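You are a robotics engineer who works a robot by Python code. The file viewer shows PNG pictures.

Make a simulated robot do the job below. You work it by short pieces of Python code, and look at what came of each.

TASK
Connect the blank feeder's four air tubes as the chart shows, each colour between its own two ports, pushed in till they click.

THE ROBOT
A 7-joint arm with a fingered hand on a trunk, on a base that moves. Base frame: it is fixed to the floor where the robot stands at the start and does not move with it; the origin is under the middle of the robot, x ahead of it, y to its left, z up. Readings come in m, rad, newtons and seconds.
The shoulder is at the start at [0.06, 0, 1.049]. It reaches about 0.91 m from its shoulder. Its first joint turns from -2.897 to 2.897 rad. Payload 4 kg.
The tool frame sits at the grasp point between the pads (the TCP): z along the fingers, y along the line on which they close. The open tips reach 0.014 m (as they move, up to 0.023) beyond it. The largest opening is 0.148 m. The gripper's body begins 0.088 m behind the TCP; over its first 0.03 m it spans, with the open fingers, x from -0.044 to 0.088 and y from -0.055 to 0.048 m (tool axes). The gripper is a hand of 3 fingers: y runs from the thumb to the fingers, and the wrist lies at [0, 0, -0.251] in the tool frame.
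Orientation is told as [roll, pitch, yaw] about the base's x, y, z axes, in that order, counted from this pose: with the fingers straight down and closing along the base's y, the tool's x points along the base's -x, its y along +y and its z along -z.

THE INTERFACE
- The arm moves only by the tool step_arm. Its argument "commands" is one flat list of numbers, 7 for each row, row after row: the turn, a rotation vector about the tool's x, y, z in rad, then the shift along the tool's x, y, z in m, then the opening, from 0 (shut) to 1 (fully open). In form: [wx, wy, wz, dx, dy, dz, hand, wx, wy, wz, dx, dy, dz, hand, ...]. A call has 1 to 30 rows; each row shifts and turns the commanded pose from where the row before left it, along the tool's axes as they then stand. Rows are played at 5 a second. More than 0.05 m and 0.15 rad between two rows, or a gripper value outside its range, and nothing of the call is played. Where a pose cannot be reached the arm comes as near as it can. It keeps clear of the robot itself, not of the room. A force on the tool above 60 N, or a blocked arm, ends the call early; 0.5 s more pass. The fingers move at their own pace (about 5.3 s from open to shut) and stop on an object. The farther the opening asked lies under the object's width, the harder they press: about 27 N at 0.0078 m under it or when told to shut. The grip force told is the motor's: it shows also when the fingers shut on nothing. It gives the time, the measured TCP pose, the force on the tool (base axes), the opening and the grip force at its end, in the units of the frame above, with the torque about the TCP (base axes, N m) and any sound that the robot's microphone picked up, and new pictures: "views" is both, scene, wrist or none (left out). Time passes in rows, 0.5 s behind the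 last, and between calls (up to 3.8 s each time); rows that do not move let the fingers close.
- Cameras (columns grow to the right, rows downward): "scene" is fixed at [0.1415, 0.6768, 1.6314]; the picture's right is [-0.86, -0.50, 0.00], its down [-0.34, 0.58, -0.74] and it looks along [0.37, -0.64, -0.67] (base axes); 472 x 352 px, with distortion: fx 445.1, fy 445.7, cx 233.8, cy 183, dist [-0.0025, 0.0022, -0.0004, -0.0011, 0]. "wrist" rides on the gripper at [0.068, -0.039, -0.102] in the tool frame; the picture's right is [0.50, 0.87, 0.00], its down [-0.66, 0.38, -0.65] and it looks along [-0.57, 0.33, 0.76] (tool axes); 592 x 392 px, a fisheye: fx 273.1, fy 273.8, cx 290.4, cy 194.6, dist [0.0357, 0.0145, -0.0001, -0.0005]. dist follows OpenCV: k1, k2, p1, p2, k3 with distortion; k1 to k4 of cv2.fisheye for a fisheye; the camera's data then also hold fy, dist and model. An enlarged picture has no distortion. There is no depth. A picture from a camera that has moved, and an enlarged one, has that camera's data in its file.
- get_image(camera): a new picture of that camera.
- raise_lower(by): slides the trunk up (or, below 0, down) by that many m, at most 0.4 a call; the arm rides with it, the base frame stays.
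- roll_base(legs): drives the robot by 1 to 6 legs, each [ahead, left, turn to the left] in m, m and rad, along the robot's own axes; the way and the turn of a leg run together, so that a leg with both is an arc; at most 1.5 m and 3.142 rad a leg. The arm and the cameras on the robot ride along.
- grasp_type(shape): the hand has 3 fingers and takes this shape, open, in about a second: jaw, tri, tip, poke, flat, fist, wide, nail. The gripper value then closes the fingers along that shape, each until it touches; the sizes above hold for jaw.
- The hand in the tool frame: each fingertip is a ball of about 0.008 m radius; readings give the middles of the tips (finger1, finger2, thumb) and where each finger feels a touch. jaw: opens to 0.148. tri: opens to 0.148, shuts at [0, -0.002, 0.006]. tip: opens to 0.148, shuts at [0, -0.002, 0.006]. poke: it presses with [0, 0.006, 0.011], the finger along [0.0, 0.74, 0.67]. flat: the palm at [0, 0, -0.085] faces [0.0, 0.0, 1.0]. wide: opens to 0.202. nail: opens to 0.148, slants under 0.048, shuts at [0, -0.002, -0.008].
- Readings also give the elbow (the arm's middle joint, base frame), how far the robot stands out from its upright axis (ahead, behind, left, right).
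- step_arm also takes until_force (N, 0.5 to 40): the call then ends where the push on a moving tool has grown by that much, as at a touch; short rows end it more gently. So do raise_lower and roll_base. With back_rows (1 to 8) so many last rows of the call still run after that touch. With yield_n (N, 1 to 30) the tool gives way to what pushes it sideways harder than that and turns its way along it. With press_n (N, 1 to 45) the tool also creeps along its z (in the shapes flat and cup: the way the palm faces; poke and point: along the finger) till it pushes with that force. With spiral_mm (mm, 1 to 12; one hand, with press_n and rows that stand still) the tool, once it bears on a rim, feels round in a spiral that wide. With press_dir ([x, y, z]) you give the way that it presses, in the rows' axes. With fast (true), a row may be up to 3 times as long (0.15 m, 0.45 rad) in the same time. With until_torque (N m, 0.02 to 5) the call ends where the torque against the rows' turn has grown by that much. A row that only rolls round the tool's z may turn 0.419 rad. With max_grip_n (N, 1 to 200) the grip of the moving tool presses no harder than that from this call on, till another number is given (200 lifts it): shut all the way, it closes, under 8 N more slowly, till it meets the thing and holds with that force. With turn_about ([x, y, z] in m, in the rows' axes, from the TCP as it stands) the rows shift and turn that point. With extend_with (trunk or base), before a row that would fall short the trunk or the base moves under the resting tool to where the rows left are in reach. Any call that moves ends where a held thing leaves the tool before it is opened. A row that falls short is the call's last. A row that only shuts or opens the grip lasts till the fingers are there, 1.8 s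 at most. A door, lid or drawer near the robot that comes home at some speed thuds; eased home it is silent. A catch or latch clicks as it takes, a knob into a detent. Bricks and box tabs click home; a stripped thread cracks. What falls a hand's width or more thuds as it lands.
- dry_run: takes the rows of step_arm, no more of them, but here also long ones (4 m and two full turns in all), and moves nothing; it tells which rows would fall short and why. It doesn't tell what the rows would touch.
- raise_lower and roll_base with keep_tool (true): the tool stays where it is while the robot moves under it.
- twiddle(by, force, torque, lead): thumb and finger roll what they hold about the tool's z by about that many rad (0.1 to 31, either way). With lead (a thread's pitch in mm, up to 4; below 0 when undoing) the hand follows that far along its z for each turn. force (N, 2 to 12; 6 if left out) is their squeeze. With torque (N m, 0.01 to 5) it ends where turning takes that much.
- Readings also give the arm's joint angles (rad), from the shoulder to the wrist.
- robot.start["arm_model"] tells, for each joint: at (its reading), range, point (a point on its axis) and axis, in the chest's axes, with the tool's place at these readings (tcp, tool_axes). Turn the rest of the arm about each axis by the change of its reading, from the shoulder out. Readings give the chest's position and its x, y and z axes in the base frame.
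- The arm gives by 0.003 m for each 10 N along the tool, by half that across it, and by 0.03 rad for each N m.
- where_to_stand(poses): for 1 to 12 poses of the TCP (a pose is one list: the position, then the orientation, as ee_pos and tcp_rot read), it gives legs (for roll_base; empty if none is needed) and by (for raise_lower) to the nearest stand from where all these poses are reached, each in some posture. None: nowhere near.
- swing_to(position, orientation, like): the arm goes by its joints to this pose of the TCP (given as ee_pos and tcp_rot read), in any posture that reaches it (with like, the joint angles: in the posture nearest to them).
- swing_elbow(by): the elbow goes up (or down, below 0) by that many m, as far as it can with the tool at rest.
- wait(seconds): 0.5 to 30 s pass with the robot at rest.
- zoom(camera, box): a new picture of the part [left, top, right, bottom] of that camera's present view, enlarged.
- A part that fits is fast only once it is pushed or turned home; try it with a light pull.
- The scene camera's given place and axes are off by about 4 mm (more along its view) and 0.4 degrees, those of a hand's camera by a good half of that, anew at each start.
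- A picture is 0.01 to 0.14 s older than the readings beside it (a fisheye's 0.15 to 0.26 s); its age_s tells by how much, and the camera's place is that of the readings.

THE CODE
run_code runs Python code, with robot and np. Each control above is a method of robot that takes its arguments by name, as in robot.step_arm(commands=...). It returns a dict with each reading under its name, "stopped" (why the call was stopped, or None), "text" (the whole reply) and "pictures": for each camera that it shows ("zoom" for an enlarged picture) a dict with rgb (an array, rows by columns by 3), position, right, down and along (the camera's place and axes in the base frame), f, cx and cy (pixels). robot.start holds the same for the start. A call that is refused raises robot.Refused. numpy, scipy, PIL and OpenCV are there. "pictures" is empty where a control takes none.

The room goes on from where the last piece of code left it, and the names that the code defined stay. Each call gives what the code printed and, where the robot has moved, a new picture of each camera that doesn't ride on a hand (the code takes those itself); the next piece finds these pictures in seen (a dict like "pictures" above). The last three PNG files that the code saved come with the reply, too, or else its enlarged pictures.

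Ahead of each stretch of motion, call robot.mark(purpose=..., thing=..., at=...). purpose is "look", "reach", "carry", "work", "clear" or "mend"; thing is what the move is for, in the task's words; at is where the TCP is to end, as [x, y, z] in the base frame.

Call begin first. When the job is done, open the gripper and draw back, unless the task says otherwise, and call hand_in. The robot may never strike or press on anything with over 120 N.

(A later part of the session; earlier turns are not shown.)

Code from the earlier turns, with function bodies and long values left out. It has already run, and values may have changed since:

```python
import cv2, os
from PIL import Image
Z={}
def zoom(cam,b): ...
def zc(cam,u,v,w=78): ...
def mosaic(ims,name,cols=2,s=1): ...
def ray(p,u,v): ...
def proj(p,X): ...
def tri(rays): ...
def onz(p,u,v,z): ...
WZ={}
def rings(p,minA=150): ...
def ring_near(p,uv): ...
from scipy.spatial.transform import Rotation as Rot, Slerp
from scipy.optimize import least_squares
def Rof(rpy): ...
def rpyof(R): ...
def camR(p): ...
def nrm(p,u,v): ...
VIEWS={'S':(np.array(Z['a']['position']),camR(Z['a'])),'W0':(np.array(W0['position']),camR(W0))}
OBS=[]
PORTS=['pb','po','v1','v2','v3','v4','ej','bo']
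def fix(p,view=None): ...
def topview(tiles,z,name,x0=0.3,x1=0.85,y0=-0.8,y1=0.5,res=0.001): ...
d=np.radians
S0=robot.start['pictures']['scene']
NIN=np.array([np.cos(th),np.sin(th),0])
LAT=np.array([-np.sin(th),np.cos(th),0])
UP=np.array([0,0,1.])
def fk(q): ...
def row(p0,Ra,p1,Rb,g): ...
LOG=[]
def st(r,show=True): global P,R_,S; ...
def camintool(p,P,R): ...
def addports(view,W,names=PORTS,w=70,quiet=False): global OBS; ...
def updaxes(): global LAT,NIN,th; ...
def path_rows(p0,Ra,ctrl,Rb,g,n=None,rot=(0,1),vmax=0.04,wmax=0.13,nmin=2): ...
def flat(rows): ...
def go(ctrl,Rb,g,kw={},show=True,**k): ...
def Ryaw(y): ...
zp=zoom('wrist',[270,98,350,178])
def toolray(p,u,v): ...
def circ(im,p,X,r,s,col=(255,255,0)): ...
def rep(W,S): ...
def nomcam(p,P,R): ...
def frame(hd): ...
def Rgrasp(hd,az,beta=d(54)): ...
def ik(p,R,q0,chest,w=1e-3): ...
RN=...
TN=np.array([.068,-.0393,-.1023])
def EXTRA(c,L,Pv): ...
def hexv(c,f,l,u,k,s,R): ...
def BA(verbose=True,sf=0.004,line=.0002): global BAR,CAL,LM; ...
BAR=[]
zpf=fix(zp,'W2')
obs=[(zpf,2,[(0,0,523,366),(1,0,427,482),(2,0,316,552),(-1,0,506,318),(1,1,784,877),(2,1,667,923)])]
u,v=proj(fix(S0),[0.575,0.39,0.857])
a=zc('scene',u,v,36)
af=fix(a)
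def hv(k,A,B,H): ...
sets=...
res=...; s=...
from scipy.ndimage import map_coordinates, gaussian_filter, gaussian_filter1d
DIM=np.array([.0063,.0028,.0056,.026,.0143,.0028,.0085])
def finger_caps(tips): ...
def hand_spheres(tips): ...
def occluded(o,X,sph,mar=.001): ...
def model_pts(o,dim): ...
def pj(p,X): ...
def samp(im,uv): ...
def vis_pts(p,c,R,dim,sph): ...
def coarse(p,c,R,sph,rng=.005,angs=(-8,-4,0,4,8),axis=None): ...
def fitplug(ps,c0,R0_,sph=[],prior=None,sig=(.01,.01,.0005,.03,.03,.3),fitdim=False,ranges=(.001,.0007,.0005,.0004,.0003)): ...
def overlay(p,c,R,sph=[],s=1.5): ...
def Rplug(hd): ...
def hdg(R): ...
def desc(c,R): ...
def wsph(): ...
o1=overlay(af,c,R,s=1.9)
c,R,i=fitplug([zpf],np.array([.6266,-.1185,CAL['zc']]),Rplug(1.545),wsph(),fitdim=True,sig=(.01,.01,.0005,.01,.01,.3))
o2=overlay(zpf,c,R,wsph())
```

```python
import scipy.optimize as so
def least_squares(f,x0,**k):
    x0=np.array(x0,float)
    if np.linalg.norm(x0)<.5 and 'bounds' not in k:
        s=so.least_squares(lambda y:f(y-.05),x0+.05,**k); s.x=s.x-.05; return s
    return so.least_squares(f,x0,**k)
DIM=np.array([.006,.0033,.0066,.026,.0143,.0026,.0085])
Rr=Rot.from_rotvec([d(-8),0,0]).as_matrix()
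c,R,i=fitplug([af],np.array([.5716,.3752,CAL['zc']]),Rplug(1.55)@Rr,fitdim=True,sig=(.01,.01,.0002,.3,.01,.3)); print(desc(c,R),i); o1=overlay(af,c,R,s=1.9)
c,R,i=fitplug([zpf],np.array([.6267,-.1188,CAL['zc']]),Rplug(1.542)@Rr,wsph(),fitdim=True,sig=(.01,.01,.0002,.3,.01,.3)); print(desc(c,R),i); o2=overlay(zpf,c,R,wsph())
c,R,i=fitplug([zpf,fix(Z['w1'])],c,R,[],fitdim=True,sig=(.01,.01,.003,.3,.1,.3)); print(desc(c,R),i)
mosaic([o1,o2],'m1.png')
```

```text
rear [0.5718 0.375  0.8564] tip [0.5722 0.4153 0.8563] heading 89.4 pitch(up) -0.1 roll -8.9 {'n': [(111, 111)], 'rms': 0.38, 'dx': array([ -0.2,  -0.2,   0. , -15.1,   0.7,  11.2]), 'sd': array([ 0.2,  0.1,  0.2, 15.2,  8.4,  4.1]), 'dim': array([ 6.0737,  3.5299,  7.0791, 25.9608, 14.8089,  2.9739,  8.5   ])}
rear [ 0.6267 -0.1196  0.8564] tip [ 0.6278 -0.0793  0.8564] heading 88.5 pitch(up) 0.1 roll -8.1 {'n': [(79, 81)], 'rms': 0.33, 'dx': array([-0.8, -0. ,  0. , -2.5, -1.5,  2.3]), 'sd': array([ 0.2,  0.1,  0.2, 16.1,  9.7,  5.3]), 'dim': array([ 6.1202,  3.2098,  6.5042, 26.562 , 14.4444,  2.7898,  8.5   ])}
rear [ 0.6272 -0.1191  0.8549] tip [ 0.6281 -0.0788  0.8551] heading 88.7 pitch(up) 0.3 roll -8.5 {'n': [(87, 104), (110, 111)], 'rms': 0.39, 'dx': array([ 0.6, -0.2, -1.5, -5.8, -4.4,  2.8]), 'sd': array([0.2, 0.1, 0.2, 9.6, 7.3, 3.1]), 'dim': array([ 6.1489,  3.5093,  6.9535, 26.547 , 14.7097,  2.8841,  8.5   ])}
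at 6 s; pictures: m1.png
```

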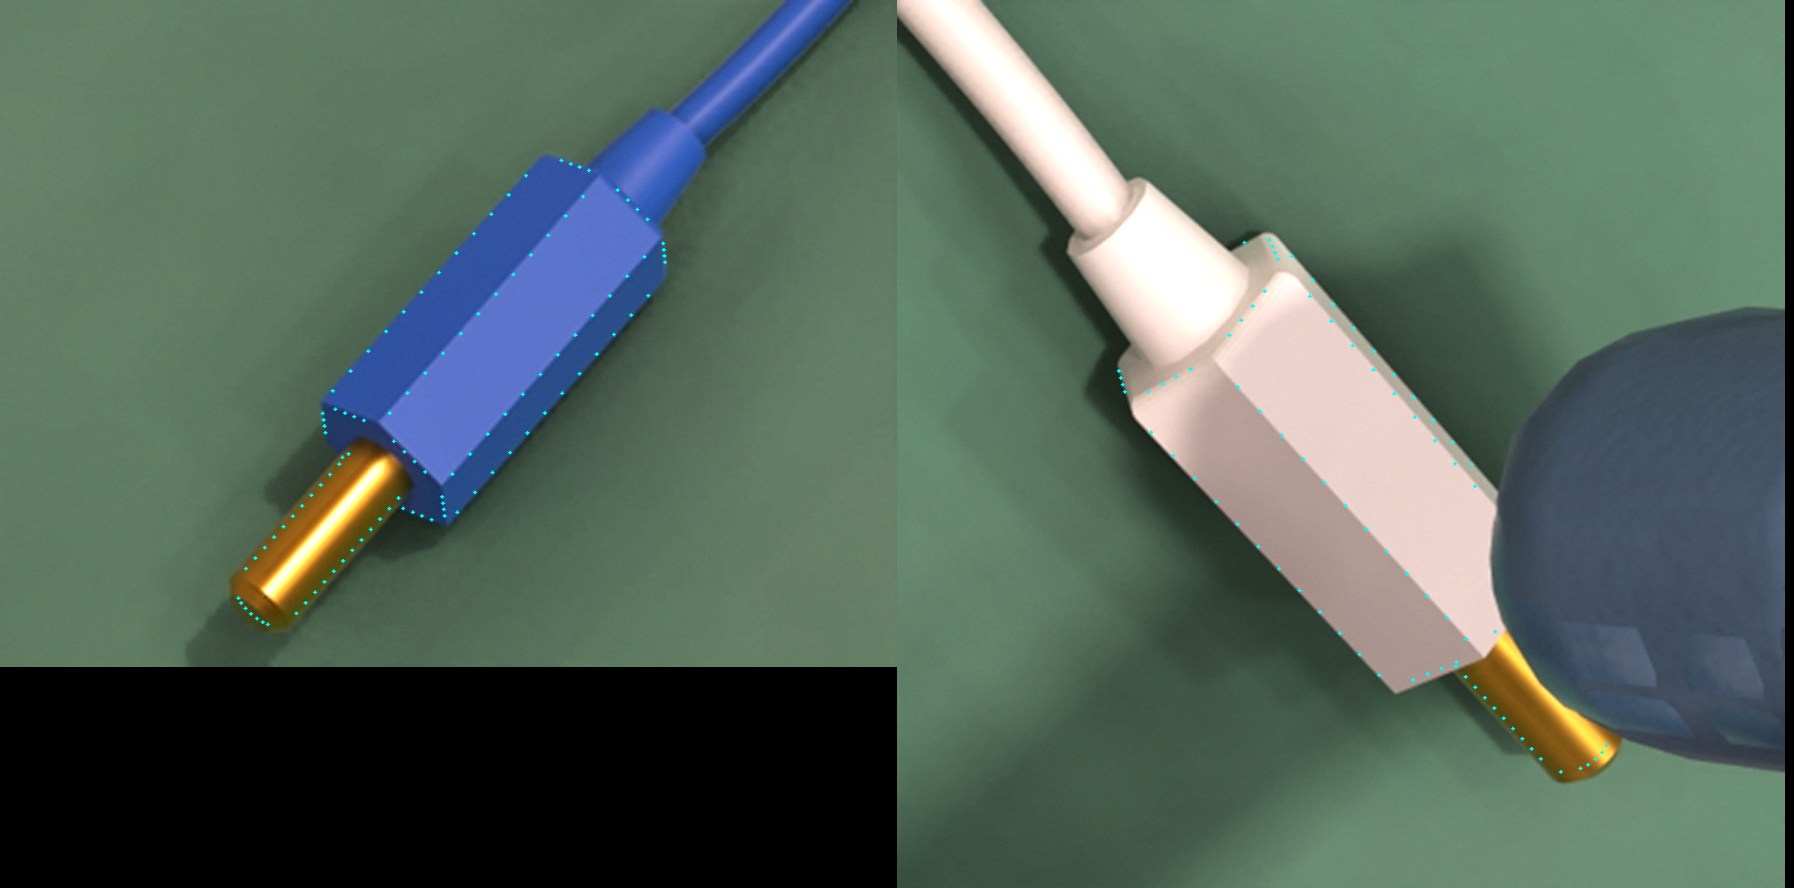

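```python
DIM=np.array([.0061,.00352,.00704,.0262,.0148,.00297,.0085]); LT=DIM[3]+DIM[4]
PL={'w1':(c,R)}
def tips_of(g): r=.008+.074*g; return [[.866*r,.5*r,.006],[-.866*r,.5*r,.006],[0,-r,.006]]
BODY=[(np.array([0,0,-.115]),.03)]+[(np.array([.03*np.cos(a),.03*np.sin(a),z]),.018) for a in np.arange(12)*np.pi/6 for z in(-.105,-.125)]+[(np.array([0,0,z]),r) for z,r in[(-.16,.04),(-.2,.045),(-.251,.06)]]+[(np.array([.075,-.043,-.11]),.02)]
def clear(p,R,tips):
    sp=hand_spheres(tips)+BODY; C=p+np.array([c for c,r in sp])@R.T; r=np.array([r for c,r in sp]); U=np.stack([C@NIN-LM['v2']@NIN,C@LAT,C[:,2]-CAL['zt']],1); v=lambda n:LM[n]@LAT
    boxes=[([0,v('bo')-.045,0],[.07,v('pb')+.06,.064]),([.025,v('v4')-.02,0],[.07,v('v1')+.02,.09]),([.025,v('ej')-.012,0],[.06,v('ej')+.012,.105]),([.025,v('bo')-.012,0],[.06,v('bo')+.012,.105]),([.1,-.8,0],[.3,.5,.35]),([-.035,-.48,0],[.02,-.29,.04]),([.03,-.32,0],[.065,-.28,.05]),([-.22,-.5,0],[-.13,-.39,.05]),([-.03,-.75,0],[.03,-.52,.05])]
    ds=[(np.linalg.norm(np.maximum(np.maximum(np.array(a)-U,U-np.array(b)),0),axis=1)-r).min() for a,b in boxes]
    return min(ds),(U[:,2]-r).min()
def play(p,R,rows):
    out=[]
    for w in rows: p=p+R@np.array(w[3:6]); R=R@Rot.from_rotvec(w[:3]).as_matrix(); out.append((p,R,w[6]))
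    return out
def run(rows,kw={},show=True,minc=.003,dry=False):
    cs=np.array([clear(p,R,tips_of(g) if g>.1 else S['fingertips']) for p,R,g in play(P,R_,rows)]); print(len(rows),'rows; clearance blocks %.4f table %.4f'%tuple(cs.min(0)))
    t=robot.dry_run(commands=flat(rows))['text']
    if dry: print(t); return
    if not t.startswith('every row') or cs[:,0].min()<minc: raise RuntimeError(t+str(cs))
    return st(robot.step_arm(commands=flat(rows),**kw),show)
def go(ctrl,Rb,g,kw={},show=True,minc=.003,dry=False,**k): return run(path_rows(P,R_,ctrl,Rb,g,**k),kw,show,minc,dry)
AZ=d(30); SF=.008; GO=.16
def grasp_pose(c,R,h):
    hd=hdg(R); Rg=Rgrasp(hd,AZ); f,l=frame(hd); t=np.array(tips_of(.125)); mid=(t[1]+t[2])/2
    pin=c+f*SF; pin[2]=CAL['zt']+.0093+h
    return pin-Rg@mid,Rg
def wz(X,w=90):
    W=robot.get_image(camera='wrist')['pictures']['wrist']; u,v=proj(fix(W),X); return W,zoom('wrist',[u-w/2,v-w/2,u+w/2,v+w/2])
def sz(X,w=45):
    u,v=proj(fix(S0),X); return zc('scene',u,v,w)
tgt,Rg=grasp_pose(*PL['w1'],.018); print(tgt,rpyof(Rg),clear(grasp_pose(*PL['w1'],0)[0],Rg,tips_of(GO)))
robot.mark(purpose='reach',thing='white tube, left plug',at=tgt.tolist())
go([(P+tgt)/2+[-.004,0,.012],tgt],Rg,GO,rot=(0,.9))
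W3,z3=wz(c+R[:,0]*.018,100); s3=sz(c+R[:,0]*.015)
mosaic([W3['rgb']],'w0.png',1,2)
mosaic([overlay(fix(z3),c,R,wsph()),overlay(fix(s3),c,R,wsph(),1.9)],'m1.png')
```

```text
[ 0.6274 -0.1108  0.8869] [ 0.6028  0.7763 -0.8172] (np.float64(0.012853724776234652), np.float64(-0.00042904687190536105))
21 rows; clearance blocks 0.0036 table 0.0176
t: 10.7
ee_pos: [0.6274, -0.1099, 0.8877]
tcp_rot: [0.601, 0.784, -0.817]
wrist_force: [-1.2, 0.4, -1.5]
moment: [0.02, -0.03, -0.05]
grip_width: 0.0231
finger_force: 0.1
shape: jaw
fingertips: [[0.0174, 0.0104, 0.0058], [-0.0153, 0.0108, 0.0059], [0.0005, -0.0194, 0.0059]]
joint angles: [0.468, 1.005, -0.375, 1.274, 0.93, 1.735, -1.559]
elbow: [0.4424, -0.1013, 1.1969]
joints allow a turn about the tool's z of: [4.712, -1.571]
trunk travel left (down, up): [-0.484, 0.106]
robot x, y, heading: [0.1179, 0.0499, -0.0]
stands out: [0.565, 0.331, 0.32, 0.423]
chest position: [0.1195, 0.0487, 1.0462]
chest axes: [[1.0, 0.0, -0.0001], [0.0, 1.0, 0.0], [0.0001, 0.0, 1.0]]
at 11 s; pictures: scene, w0.png, m1.png
```

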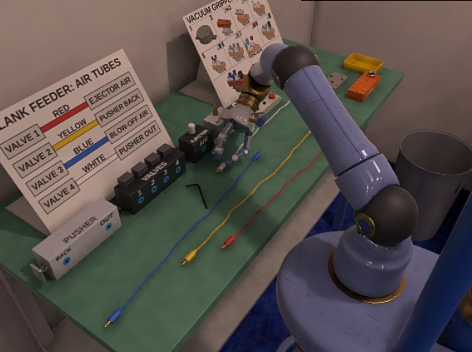

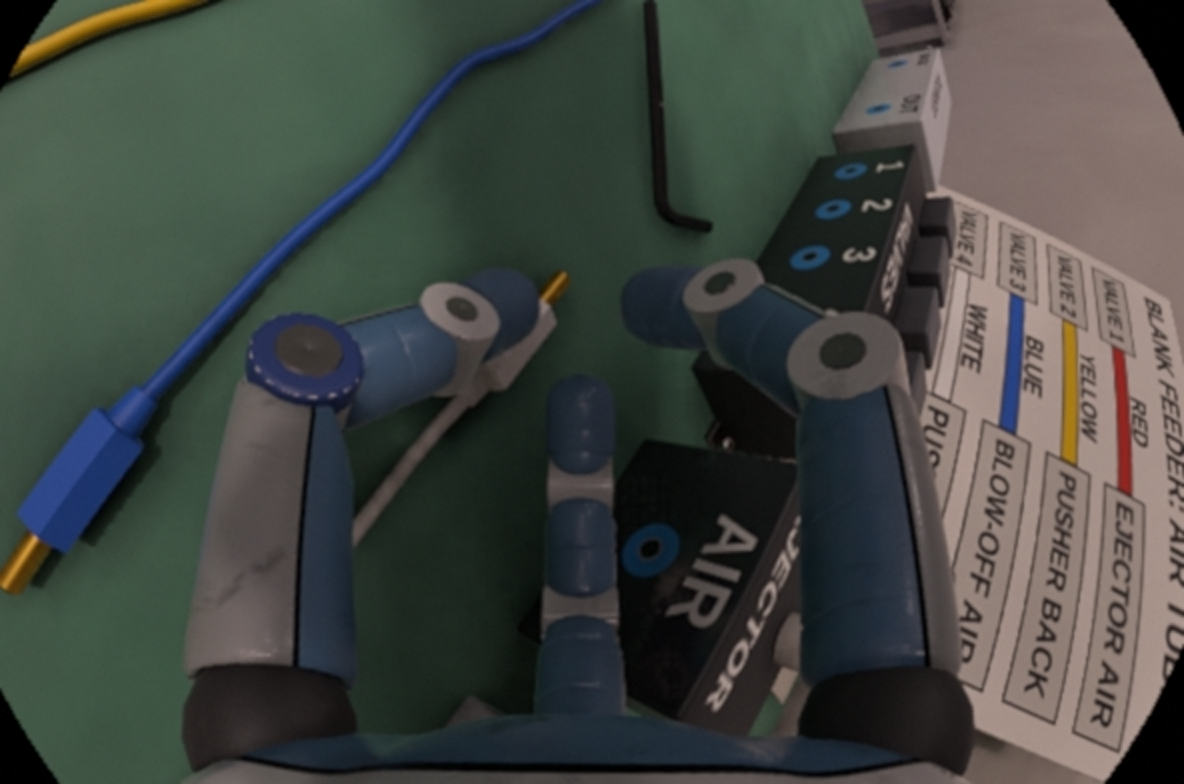

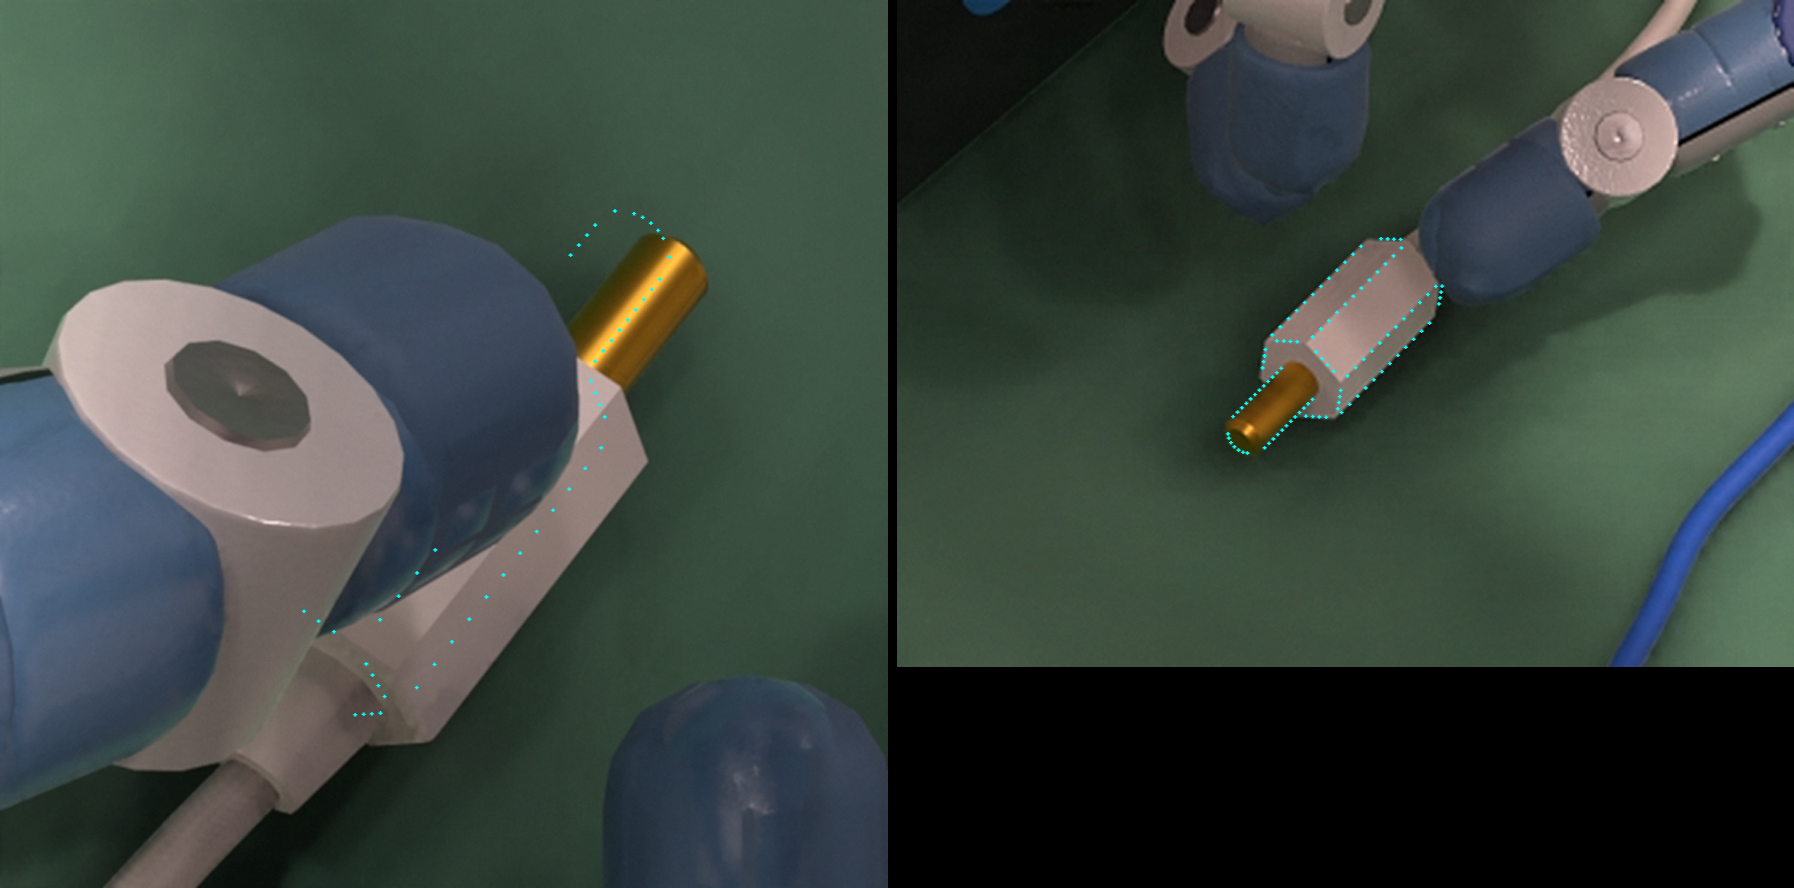

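```python
addports('W3',W3)
OBS=[o for o in OBS if not o[1].endswith('tip')]
ROLL=Rot.from_rotvec([d(-8.5),0,0]).as_matrix()
def addplug(view,name,z,c,R,sph=[],rng=.005,angs=(-2,0,2),sg=.0005):
    zf=fix(z,view); c1,R1,sc=coarse(zf,c,R,sph,rng,angs); c2,R2,i=fitplug([zf],c1,R1,sph,sig=(.01,.01,.002,.2,.01,.1))
    print(view,name,'score %.2f'%sc,desc(c2,R2),i['n'],i['rms'])
    OBS.append((view,name+'_ftip',nrm(z,*pj(zf,c2+R2[:,0]*.033)),sg)); OBS.append((view,name+'_rtip',nrm(z,*pj(zf,c2+R2[:,0]*.008)),sg*1.5))
    return c2,R2,overlay(zf,c2,R2,sph,1)
ims=[]
for n,tp,rr in [('b1',(162,255),(293,106)),('y1',(181,238),(288,124)),('r1',(187,228),(291,127)),('w1',(190,220),(268,141)),('b2',(272,133),(207,207)),('y2',(268,138),(210,199)),('r2',(270,142),(213,198))]:
    zf=fix(Z[n]); t=onz(zf,*tp,CAL['zc']); r=onz(zf,*rr,CAL['zc']); R=Rplug(np.arctan2(*(t-r)[1::-1]))@ROLL
    c,R,im=addplug('S',n,Z[n],t-R[:,0]*LT,R,rng=.003,sg=.0002); PL[n]=(c,R); ims.append(im)
mosaic(ims,'m1.png',3); ims=[]
for n,k in [('b2','b2'),('w1','w1'),('r1','r1'),('y1','r1')]: ims.append(addplug('W0',n,WZ[k],*PL[n],rng=.004)[2])
ims.append(addplug('W2','w1',zp,*PL['w1'],[(np.array(LOG[1]['ee_pos'])+Rof(LOG[1]['tcp_rot'])@c,r) for c,r in hand_spheres(LOG[1]['fingertips'])])[2])
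ims.append(addplug('W3','w1',z3,*PL['w1'],wsph(),sg=.001)[2])
mosaic(ims,'m2.png',3)
BA(); updaxes()
for v,n,e in BAR:
    if np.linalg.norm(e)>.0006 and '_c' not in n and '_t' not in n: print(v,n,np.round(e*1000,2))
print(LM['w1_ftip'],LM['w1_rtip']); rep(W3,S)
```

```text
pb lat,up,radius mm [-136.1315    8.5004    8.6644] rms 0.28 False
po lat,up,radius mm [-16.3734   8.806    8.6343] rms 0.29 False
v1 lat,up,radius mm [-10.1646   7.5704   9.1191] rms 0.14 False
v2 lat,up,radius mm [-8.1225  7.0904  9.2443] rms 0.11 True
v3 lat,up,radius mm [-6.2291  6.4857  9.2835] rms 0.09 True
v4 lat,up,radius mm [39.9384  6.468   9.2827] rms 0.09 False
ej lat,up,radius mm [-2.5907  4.6539  9.4242] rms 0.08 True
S b1 score 0.78 rear [0.5722 0.3745 0.8556] tip [0.5725 0.4155 0.8557] heading 89.6 pitch(up) 0.1 roll -8.8 [(111, 111)] 0.43
S y1 score 0.77 rear [0.5274 0.1781 0.8555] tip [0.5305 0.219  0.8556] heading 85.7 pitch(up) 0.2 roll -2.6 [(111, 111)] 0.47
S r1 score 0.70 rear [0.4743 0.0965 0.8553] tip [0.4795 0.1372 0.8555] heading 82.7 pitch(up) 0.3 roll -2.1 [(111, 111)] 0.45
S w1 score 0.86 rear [ 0.6266 -0.1177  0.856 ] tip [ 0.6275 -0.0768  0.8561] heading 88.8 pitch(up) 0.2 roll -8.8 [(111, 111)] 0.36
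S b2 score 0.57 rear [ 0.5668 -0.1825  0.8561] tip [ 0.5665 -0.2235  0.8562] heading -90.5 pitch(up) 0.0 roll 6.2 [(100, 101)] 0.43
S y2 score 0.71 rear [ 0.4846 -0.3774  0.8563] tip [ 0.4815 -0.4182  0.8564] heading -94.3 pitch(up) 0.1 roll 2.0 [(98, 99)] 0.43
S r2 score 0.72 rear [ 0.4027 -0.4565  0.8561] tip [ 0.3974 -0.4971  0.8563] heading -97.4 pitch(up) 0.3 roll -1.0 [(99, 99)] 0.41
W0 b2 score 0.75 rear [ 0.5675 -0.184   0.8557] tip [ 0.5672 -0.225   0.8554] heading -90.5 pitch(up) -0.3 roll 6.3 [(108, 111)] 0.59
W0 w1 score 0.85 rear [ 0.6263 -0.1194  0.8564] tip [ 0.6273 -0.0784  0.8565] heading 88.6 pitch(up) 0.0 roll -8.6 [(106, 108)] 0.53
W0 r1 score 0.76 rear [0.4741 0.0973 0.8555] tip [0.4793 0.138  0.8557] heading 82.8 pitch(up) 0.3 roll -1.8 [(100, 102)] 0.55
W0 y1 score 0.79 rear [0.5272 0.1785 0.856 ] tip [0.5302 0.2194 0.8561] heading 85.8 pitch(up) 0.2 roll -3.1 [(99, 101)] 0.57
W2 w1 score 0.89 rear [ 0.6267 -0.1197  0.8564] tip [ 0.6276 -0.0787  0.8566] heading 88.7 pitch(up) 0.2 roll -8.7 [(79, 81)] 0.43
W3 w1 score 0.86 rear [ 0.6291 -0.1196  0.8574] tip [ 0.6302 -0.0786  0.8577] heading 88.4 pitch(up) 0.4 roll -10.0 [(61, 68)] 0.44
cost 25783.11175875236 175
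S [ 0.0055 -0.0056  0.0005 -0.0031 -0.0021 -0.0027]
M [ 0.0005  0.0005  0.0025  0.0027 -0.0005  0.0022]
zt 0.8491016183999636
zp 0.8779457013235445
zc 0.8556718551437256
ztop 0.9128635677445947
line [0.7087 0.0788]
foc [-0.0006  0.0009]
W0 [ 0.0004  0.0006  0.0002  0.0019 -0.0006 -0.0011]
W1 [ 0.0002  0.0003  0.0005  0.0025  0.0003 -0.0002]
W2 [-0.0004  0.0016 -0.0005 -0.0051 -0.0005  0.0029]
W3 [-0.0015 -0.0027  0.0013  0.0009 -0.001  -0.0013]
S v3 [ 0.07 -0.79  0.  ]
S v4 [ 0.26 -0.9   0.  ]
S ej [ 1.08 -1.7  -0.06]
S bo [ 1.02 -2.24 -0.26]
W0 pb [-0.59 -0.24  0.3 ]
W1 bo [0.5  0.44 0.2 ]
W3 v2 [-2.13 -2.45  0.19]
W3 v3 [-1.28 -1.54  0.18]
W3 ej [ 1.13  0.12 -0.19]
S b1_ftip [-1.11 -0.32 -0.22]
S b1_rtip [   -0.82     0.04 -1859.2 ]
S y1_rtip [-1.54  0.54 -0.24]
S r1_rtip [-1.39  0.71 -0.1 ]
S b2_ftip [-1.03 -0.4   0.03]
S b2_rtip [-1.54 -0.42  0.05]
S y2_ftip [ 0.06 15.71  1.85]
S y2_rtip [-1.83  2.67  0.63]
S r2_rtip [-1.67  3.02  0.81]
W0 b2_ftip [-0.44 -0.72 -0.08]
W0 b2_rtip [-0.65 -0.12 -0.14]
W0 w1_ftip [ 1.18 -0.69  0.26]
W0 w1_rtip [ 1.13 -1.3   0.4 ]
W0 r1_ftip [-0.09  0.94 -0.13]
W0 r1_rtip [ 0.23  1.97 -0.38]
W0 y1_ftip [-0.17  1.07 -0.21]
W0 y1_rtip [ 0.23  1.98 -0.57]
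W3 w1_ftip [1.13 2.25 0.46]
W3 w1_rtip [0.11 3.73 0.24]
[ 0.6299 -0.0839  0.8536] [ 0.6295 -0.109   0.8529]
cam in tool [  67.1965  -38.2059 -103.6774] rot mrad [-1.8422 -4.357  -3.2219] | fk-ee [ 0.6154 -0.6365 -1.3846] [-1.7571 -2.4161  1.1708]
at 11 s; pictures: m1.png, m2.png
```

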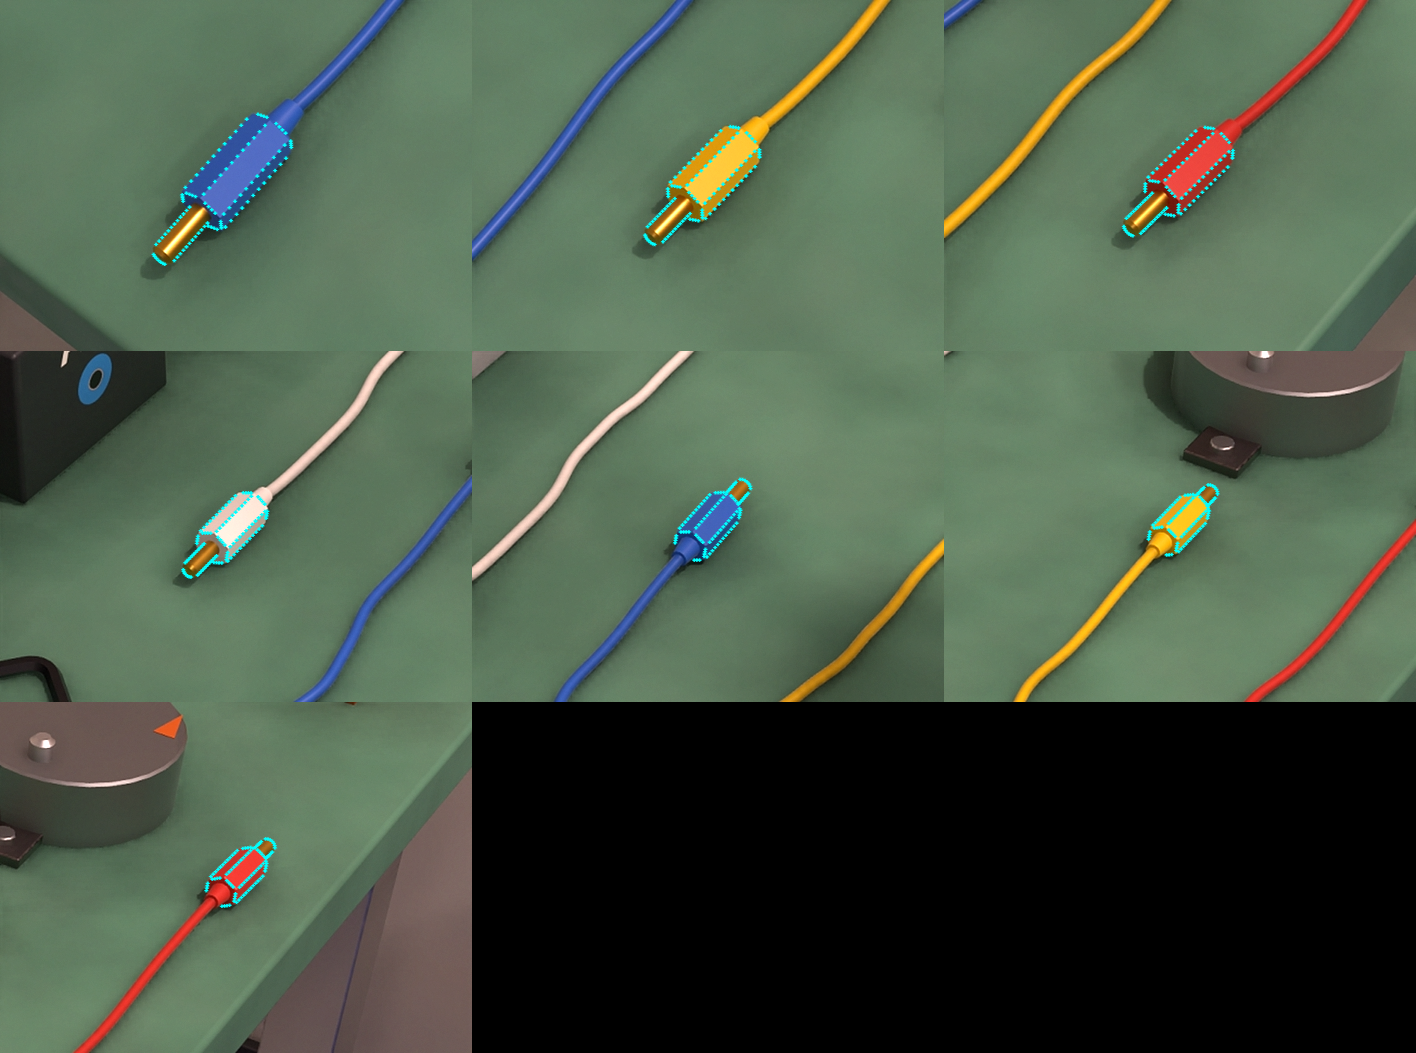

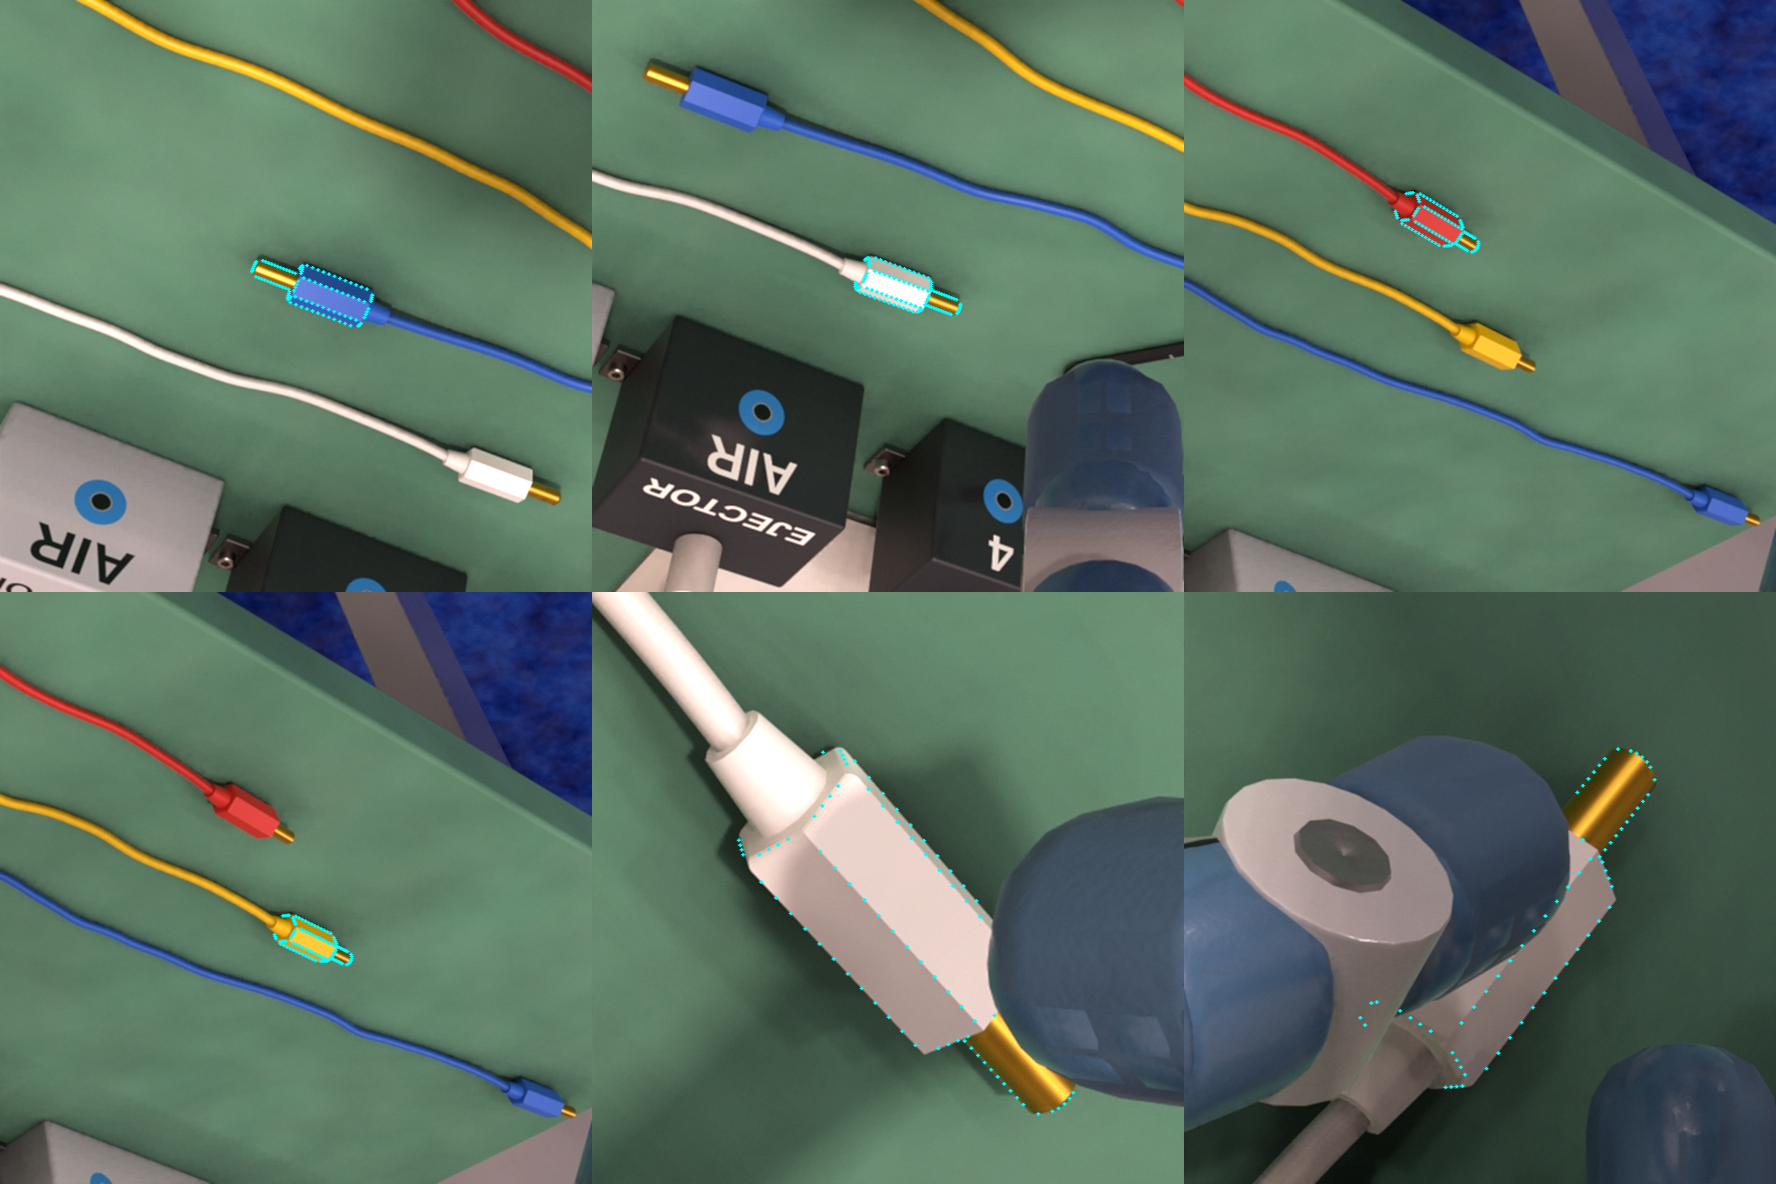

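```python
for n,(c,R) in PL.items(): LM[n+'_ftip']=c+R[:,0]*.033; LM[n+'_rtip']=c+R[:,0]*.008
CAL['S']=np.array([0.0013,0.0005,-0.0078,0.0036,0.0042,-0.0058])
import inspect
VS=[.0015,.003]
def BA(verbose=True,sf=0.003,line=.0002):
    global CAL,LM
    names=sorted({o[1] for o in OBS}); wv=[v for v in VIEWS if v!='S' and any(o[0]==v for o in OBS)]; vs=['S']+wv
    X0=[LM[n] for n in names]; vi=np.array([vs.index(o[0]) for o in OBS]); li=np.array([names.index(o[1]) for o in OBS]); U=np.array([o[2] for o in OBS]); SG=np.array([o[3] for o in OBS])
    def unpack(x):
        c=dict(S=x[:6],M=x[6:12],zt=x[12],zp=x[13],zc=x[14],ztop=x[15],line=x[16:18],foc=x[18:20])
        for i,v in enumerate(wv): c[v]=x[20+6*i:26+6*i]
        return c,x[20+6*len(wv):].reshape(-1,3)
    ip=[i for i,n in enumerate(names) if n in PORTS]; it=[i for i,n in enumerate(names) if n.endswith('tip')]; ic=[i for i,n in enumerate(names) if '_c' in n]; io=[i for i,n in enumerate(names) if '_t' in n]
    def res(x):
        global E_
        c,L=unpack(x); V=x[20:20+6*len(wv)].reshape(-1,6); r=[c['S'][:3]/[.003,.003,.006],c['S'][3:]/.005,c['M'][:3]/.002,c['M'][3:]/.003,c['foc']/sf,V[:,:3]/VS[0],V[:,3:]/VS[1]]
        D=np.vstack([c['S'],V+c['M']]); Rv=np.array([VIEWS[v][1] for v in vs]); O=np.array([VIEWS[v][0] for v in vs])+np.einsum('nij,nj->ni',Rv,D[:,:3]); Rv=Rv@Rot.from_rotvec(D[:,3:]).as_matrix()
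        q=np.einsum('nji,nj->ni',Rv[vi],L[li]-O[vi]); q[:,:2]*=(1+c['foc'][(vi>0)*1])[:,None]; E_=q/np.linalg.norm(q,axis=1)[:,None]-U
        r+=[E_/SG[:,None],(L[ip,2]-c['zp'])/.0001,(L[ip,0]-c['line'][0]-c['line'][1]*L[ip,1])/line,(L[it,2]-c['zc'])/.0003,(L[ic,2]-c['zt'])/.0005,(L[io,2]-c['ztop'])/.0005,EXTRA(c,L,None)]
        return np.concatenate([np.ravel(a) for a in r])
    x0=np.r_[CAL['S'],CAL['M'],CAL['zt'],CAL['zp'],CAL['zc'],CAL['ztop'],CAL['line'],0,0,np.ravel([CAL.get(v,np.zeros(6)) for v in wv]),np.ravel(X0)]
    s=least_squares(res,x0,x_scale=0.001,max_nfev=25); s=least_squares(res,s.x,x_scale=0.001,loss='soft_l1',f_scale=2,max_nfev=25); res(s.x); CAL,L=unpack(s.x); LM.update(zip(names,L))
    if verbose:
        print('cost',s.cost,len(s.fun)-len(x0)); 
        for k in CAL: print(k,CAL[k])
        for o,e in zip(OBS,E_):
            if np.linalg.norm(e)>2*o[3]: print(o[:2],np.round(e*1000,2))
BA(sf=1e-5); updaxes()
def truetool(view):
    o,R=VIEWS[view]; dd=CAL['M']+CAL[view]; o=o+R@dd[:3]; R=R@Rot.from_rotvec(dd[3:]).as_matrix()
    tm=TN+RN@CAL['M'][:3]; Rm=RN@Rot.from_rotvec(CAL['M'][3:]).as_matrix(); Rt=R@Rm.T; return o-Rt@tm,Rt
for v,s_ in [('W0',robot.start),('W1',LOG[0]),('W2',LOG[1]),('W3',LOG[2])]:
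    p,R=truetool(v); print(v,'vision - reading',(p-s_['ee_pos'])*1000,Rot.from_matrix(R@Rof(s_['tcp_rot']).T).as_rotvec()*1000)
print(LM['w1_ftip'],LM['w1_rtip'])
p,R=truetool('W3'); im=cv2.resize(np.clip(s3['rgb']*1.5,0,255).astype(np.uint8),None,fx=2,fy=2)
for t in tips_of(GO): circ(im,fix(s3),p+R@t,.008,2); circ(im,fix(s3),P+R_@t,.008,2,(255,0,0)); print(p+R@t,P+R_@t)
Image.fromarray(im).save('m1.png')
```

```text
cost 15.611429834632698 175
S [ 0.0012 -0.0008 -0.0058  0.0043  0.0043 -0.0022]
M [ 0.0006  0.0003  0.0005  0.0021 -0.0021  0.0023]
zt 0.8512397720803873
zp 0.8802172530300169
zc 0.8570852600253797
ztop 0.9149445836069433
line [0.708  0.0816]
foc [-0.  0.]
W0 [ 0.0005  0.0002  0.0004  0.0013 -0.0019 -0.0007]
W1 [-0.0005 -0.0006  0.0007  0.001  -0.0001  0.0006]
W2 [-0.0007  0.0014 -0.0018 -0.0042 -0.0019  0.0046]
W3 [-0.001  -0.0006  0.0008  0.0037 -0.0024 -0.0061]
W0 vision - reading [ 1.016  -0.6346  0.0614] [ 0.482   0.2349 -1.4155]
W1 vision - reading [ 1.1733 -1.4677 -0.0098] [ 0.4877 -0.0687 -1.1477]
W2 vision - reading [ 1.245  -0.6203  3.4439] [ 5.5221 -0.5378 -4.4302]
W3 vision - reading [ 0.8534 -1.1107 -0.7185] [-6.1308 -3.6226  5.584 ]
[ 0.6283 -0.087   0.8571] [ 0.6277 -0.112   0.8571]
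[ 0.6285 -0.0945  0.8995] [ 0.6278 -0.0934  0.9003]
[ 0.6454 -0.1123  0.8754] [ 0.6445 -0.1112  0.876 ]
[ 0.611  -0.1117  0.8755] [ 0.6101 -0.1105  0.8763]
at 11 s; pictures: m1.png
```

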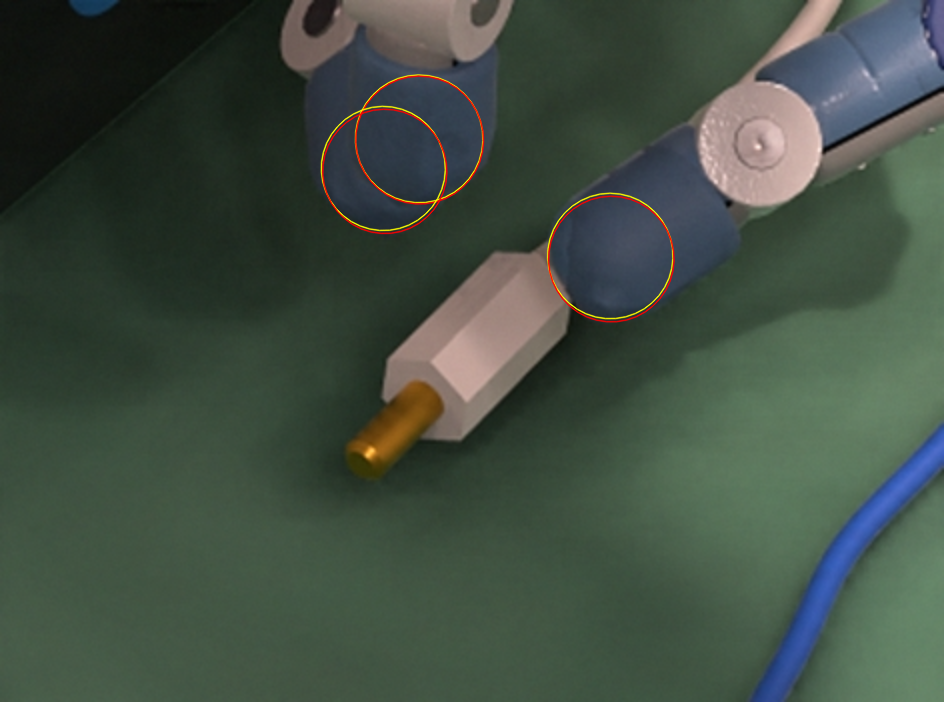

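```python
def lin(deltas,g): return [[0,0,0,*(R_.T@np.array(x,float)),g] for x in deltas]
dl=np.array([-.0005,-.001,-.013])
robot.mark(purpose='reach',thing='white tube, left plug',at=(P+dl+[0,0,-.003]).tolist())
run(lin([dl*.35,dl*.35,dl*.3]+[[0,0,-.001]]*5,GO),dict(until_force=2.5))
W4,z4=wz(LM['w1_rtip']+[0,.01,0],110); s4=sz(LM['w1_rtip']+[0,.005,0])
c,R=PL['w1']; c=LM['w1_rtip']-R[:,0]*.008
mosaic([overlay(fix(z4),c,R,wsph()),overlay(fix(s4),c,R,wsph(),1.9)],'m1.png'); rep(W4,S)
```

```text
8 rows; clearance blocks 0.0131 table -0.0019
t: 12.8
ee_pos: [0.6264, -0.1116, 0.87]
tcp_rot: [0.601, 0.784, -0.817]
wrist_force: [-0.3, 0.7, 2.1]
moment: [0.03, 0.01, 0.0]
grip_width: 0.0237
finger_force: 0.0
shape: jaw
fingertips: [[0.0174, 0.0104, 0.0058], [-0.0153, 0.0108, 0.0059], [0.0002, -0.018, 0.0045]]
touch: [-, [-0.024, 0.0093, 0.0117], [-0.0047, -0.0192, 0.0151]]
joint angles: [0.476, 1.035, -0.368, 1.274, 0.932, 1.712, -1.58]
elbow: [0.4466, -0.1037, 1.1897]
joints allow a turn about the tool's z of: [4.712, -1.571]
trunk travel left (down, up): [-0.484, 0.106]
robot x, y, heading: [0.1179, 0.0499, -0.0]
stands out: [0.564, 0.331, 0.32, 0.424]
chest position: [0.1194, 0.0487, 1.0462]
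chest axes: [[1.0, 0.0001, 0.0], [-0.0001, 1.0, -0.0001], [0.0, 0.0001, 1.0]]
cam in tool [  68.721   -39.4376 -102.5073] rot mrad [-2.4761 -3.7319 -0.4877] | fk-ee [ 0.0101 -0.5244 -1.3247] [-2.2512 -3.011  -1.3514]
at 13 s; pictures: scene, m1.png
```

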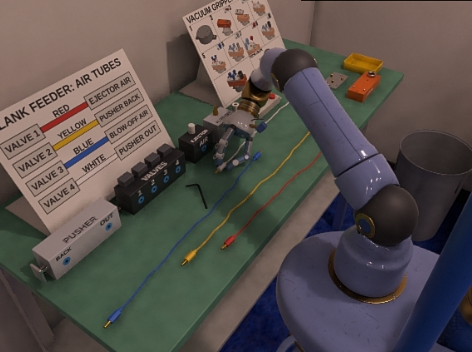

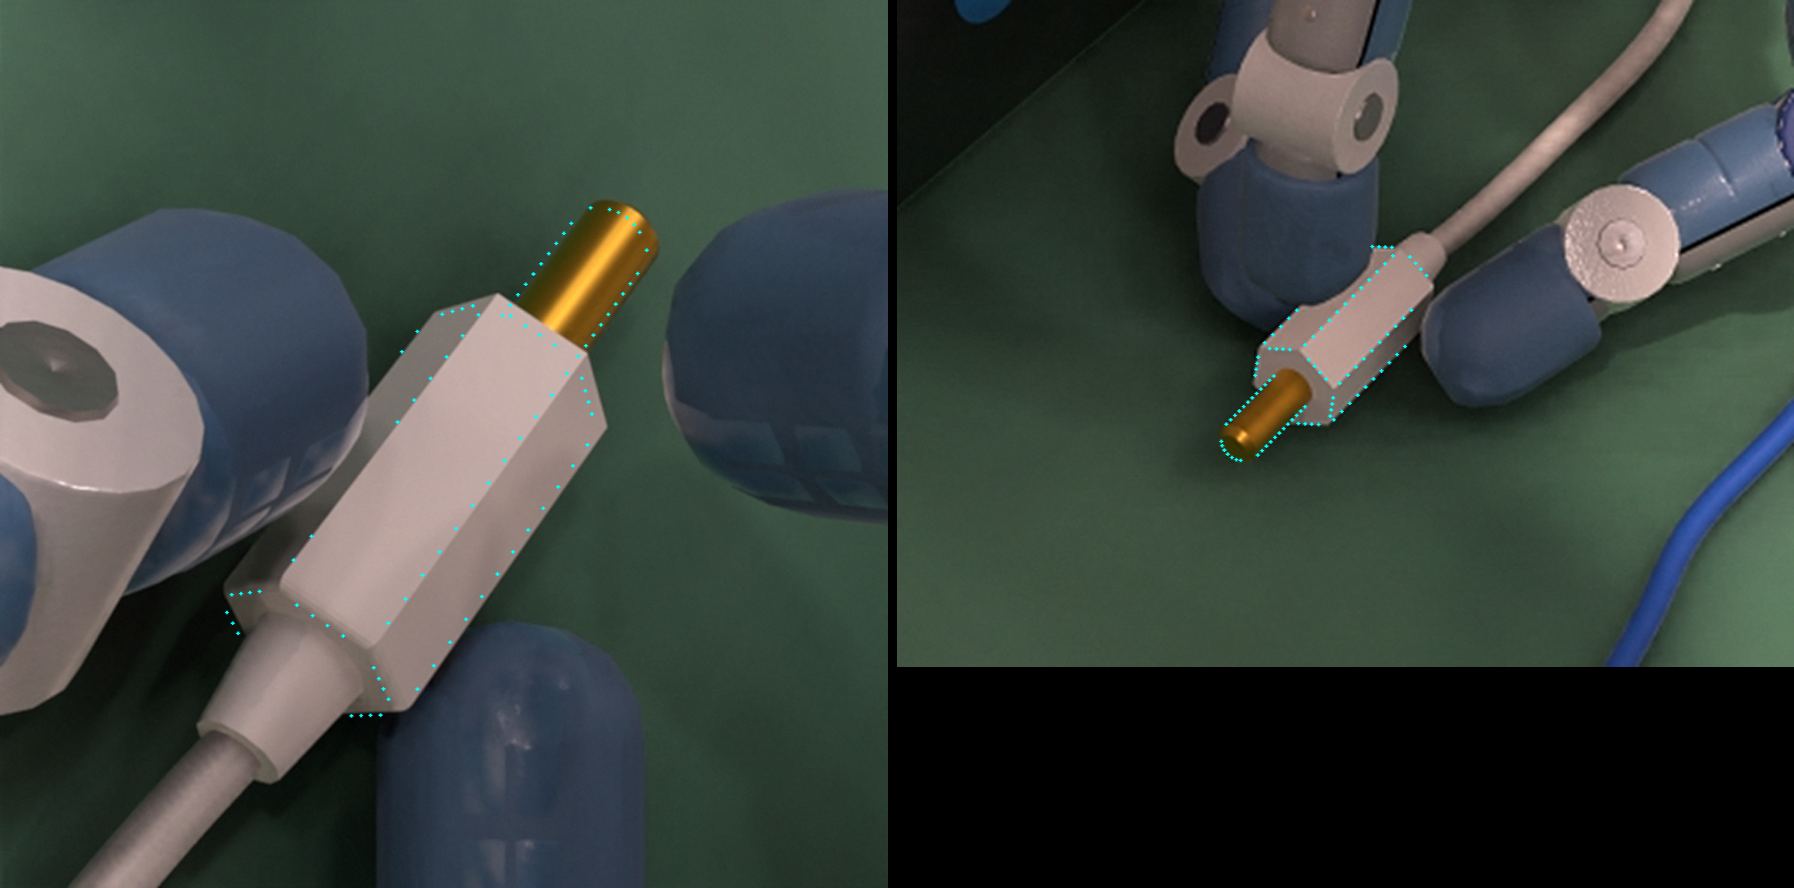

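```python
run(lin([[0,0,0]]*4,0.04))
W4,z4=wz(LM['w1_rtip']+[0,.01,0],110); s4=sz(LM['w1_rtip']+[0,.005,0])
mosaic([overlay(fix(z4),c,R,wsph()),overlay(fix(s4),c,R,wsph(),1.9)],'m1.png'); rep(W4,S)
```

```text
4 rows; clearance blocks 0.0141 table -0.0000
t: 14.9
ee_pos: [0.6264, -0.1119, 0.8709]
tcp_rot: [0.606, 0.78, -0.816]
wrist_force: [0.7, 0.4, 3.3]
mean force: [0.03, 0.11, 1.92]
moment: [0.02, 0.0, 0.02]
grip_width: 0.0096
finger_force: 5.0
shape: jaw
fingertips: [[0.0043, 0.0014, 0.0017], [-0.0048, 0.009, 0.0039], [-0.0002, -0.0119, 0.0048]]
touch: [-, -, [-0.0005, -0.006, 0.0055]]
joint angles: [0.476, 1.035, -0.368, 1.274, 0.932, 1.712, -1.58]
elbow: [0.4466, -0.1037, 1.1897]
joints allow a turn about the tool's z of: [4.712, -1.571]
trunk travel left (down, up): [-0.484, 0.106]
robot x, y, heading: [0.1179, 0.0499, -0.0]
stands out: [0.559, 0.331, 0.32, 0.424]
chest position: [0.1194, 0.0487, 1.0462]
chest axes: [[1.0, 0.0, 0.0001], [0.0, 1.0, 0.0], [-0.0001, 0.0, 1.0]]
cam in tool [  68.2545  -38.9626 -102.64  ] rot mrad [ 1.1443 -1.4991  0.9958] | fk-ee [ 0.0101 -0.2244 -2.2247] [-1.7657  2.3159  1.1668]
at 15 s; pictures: scene, m1.png
```

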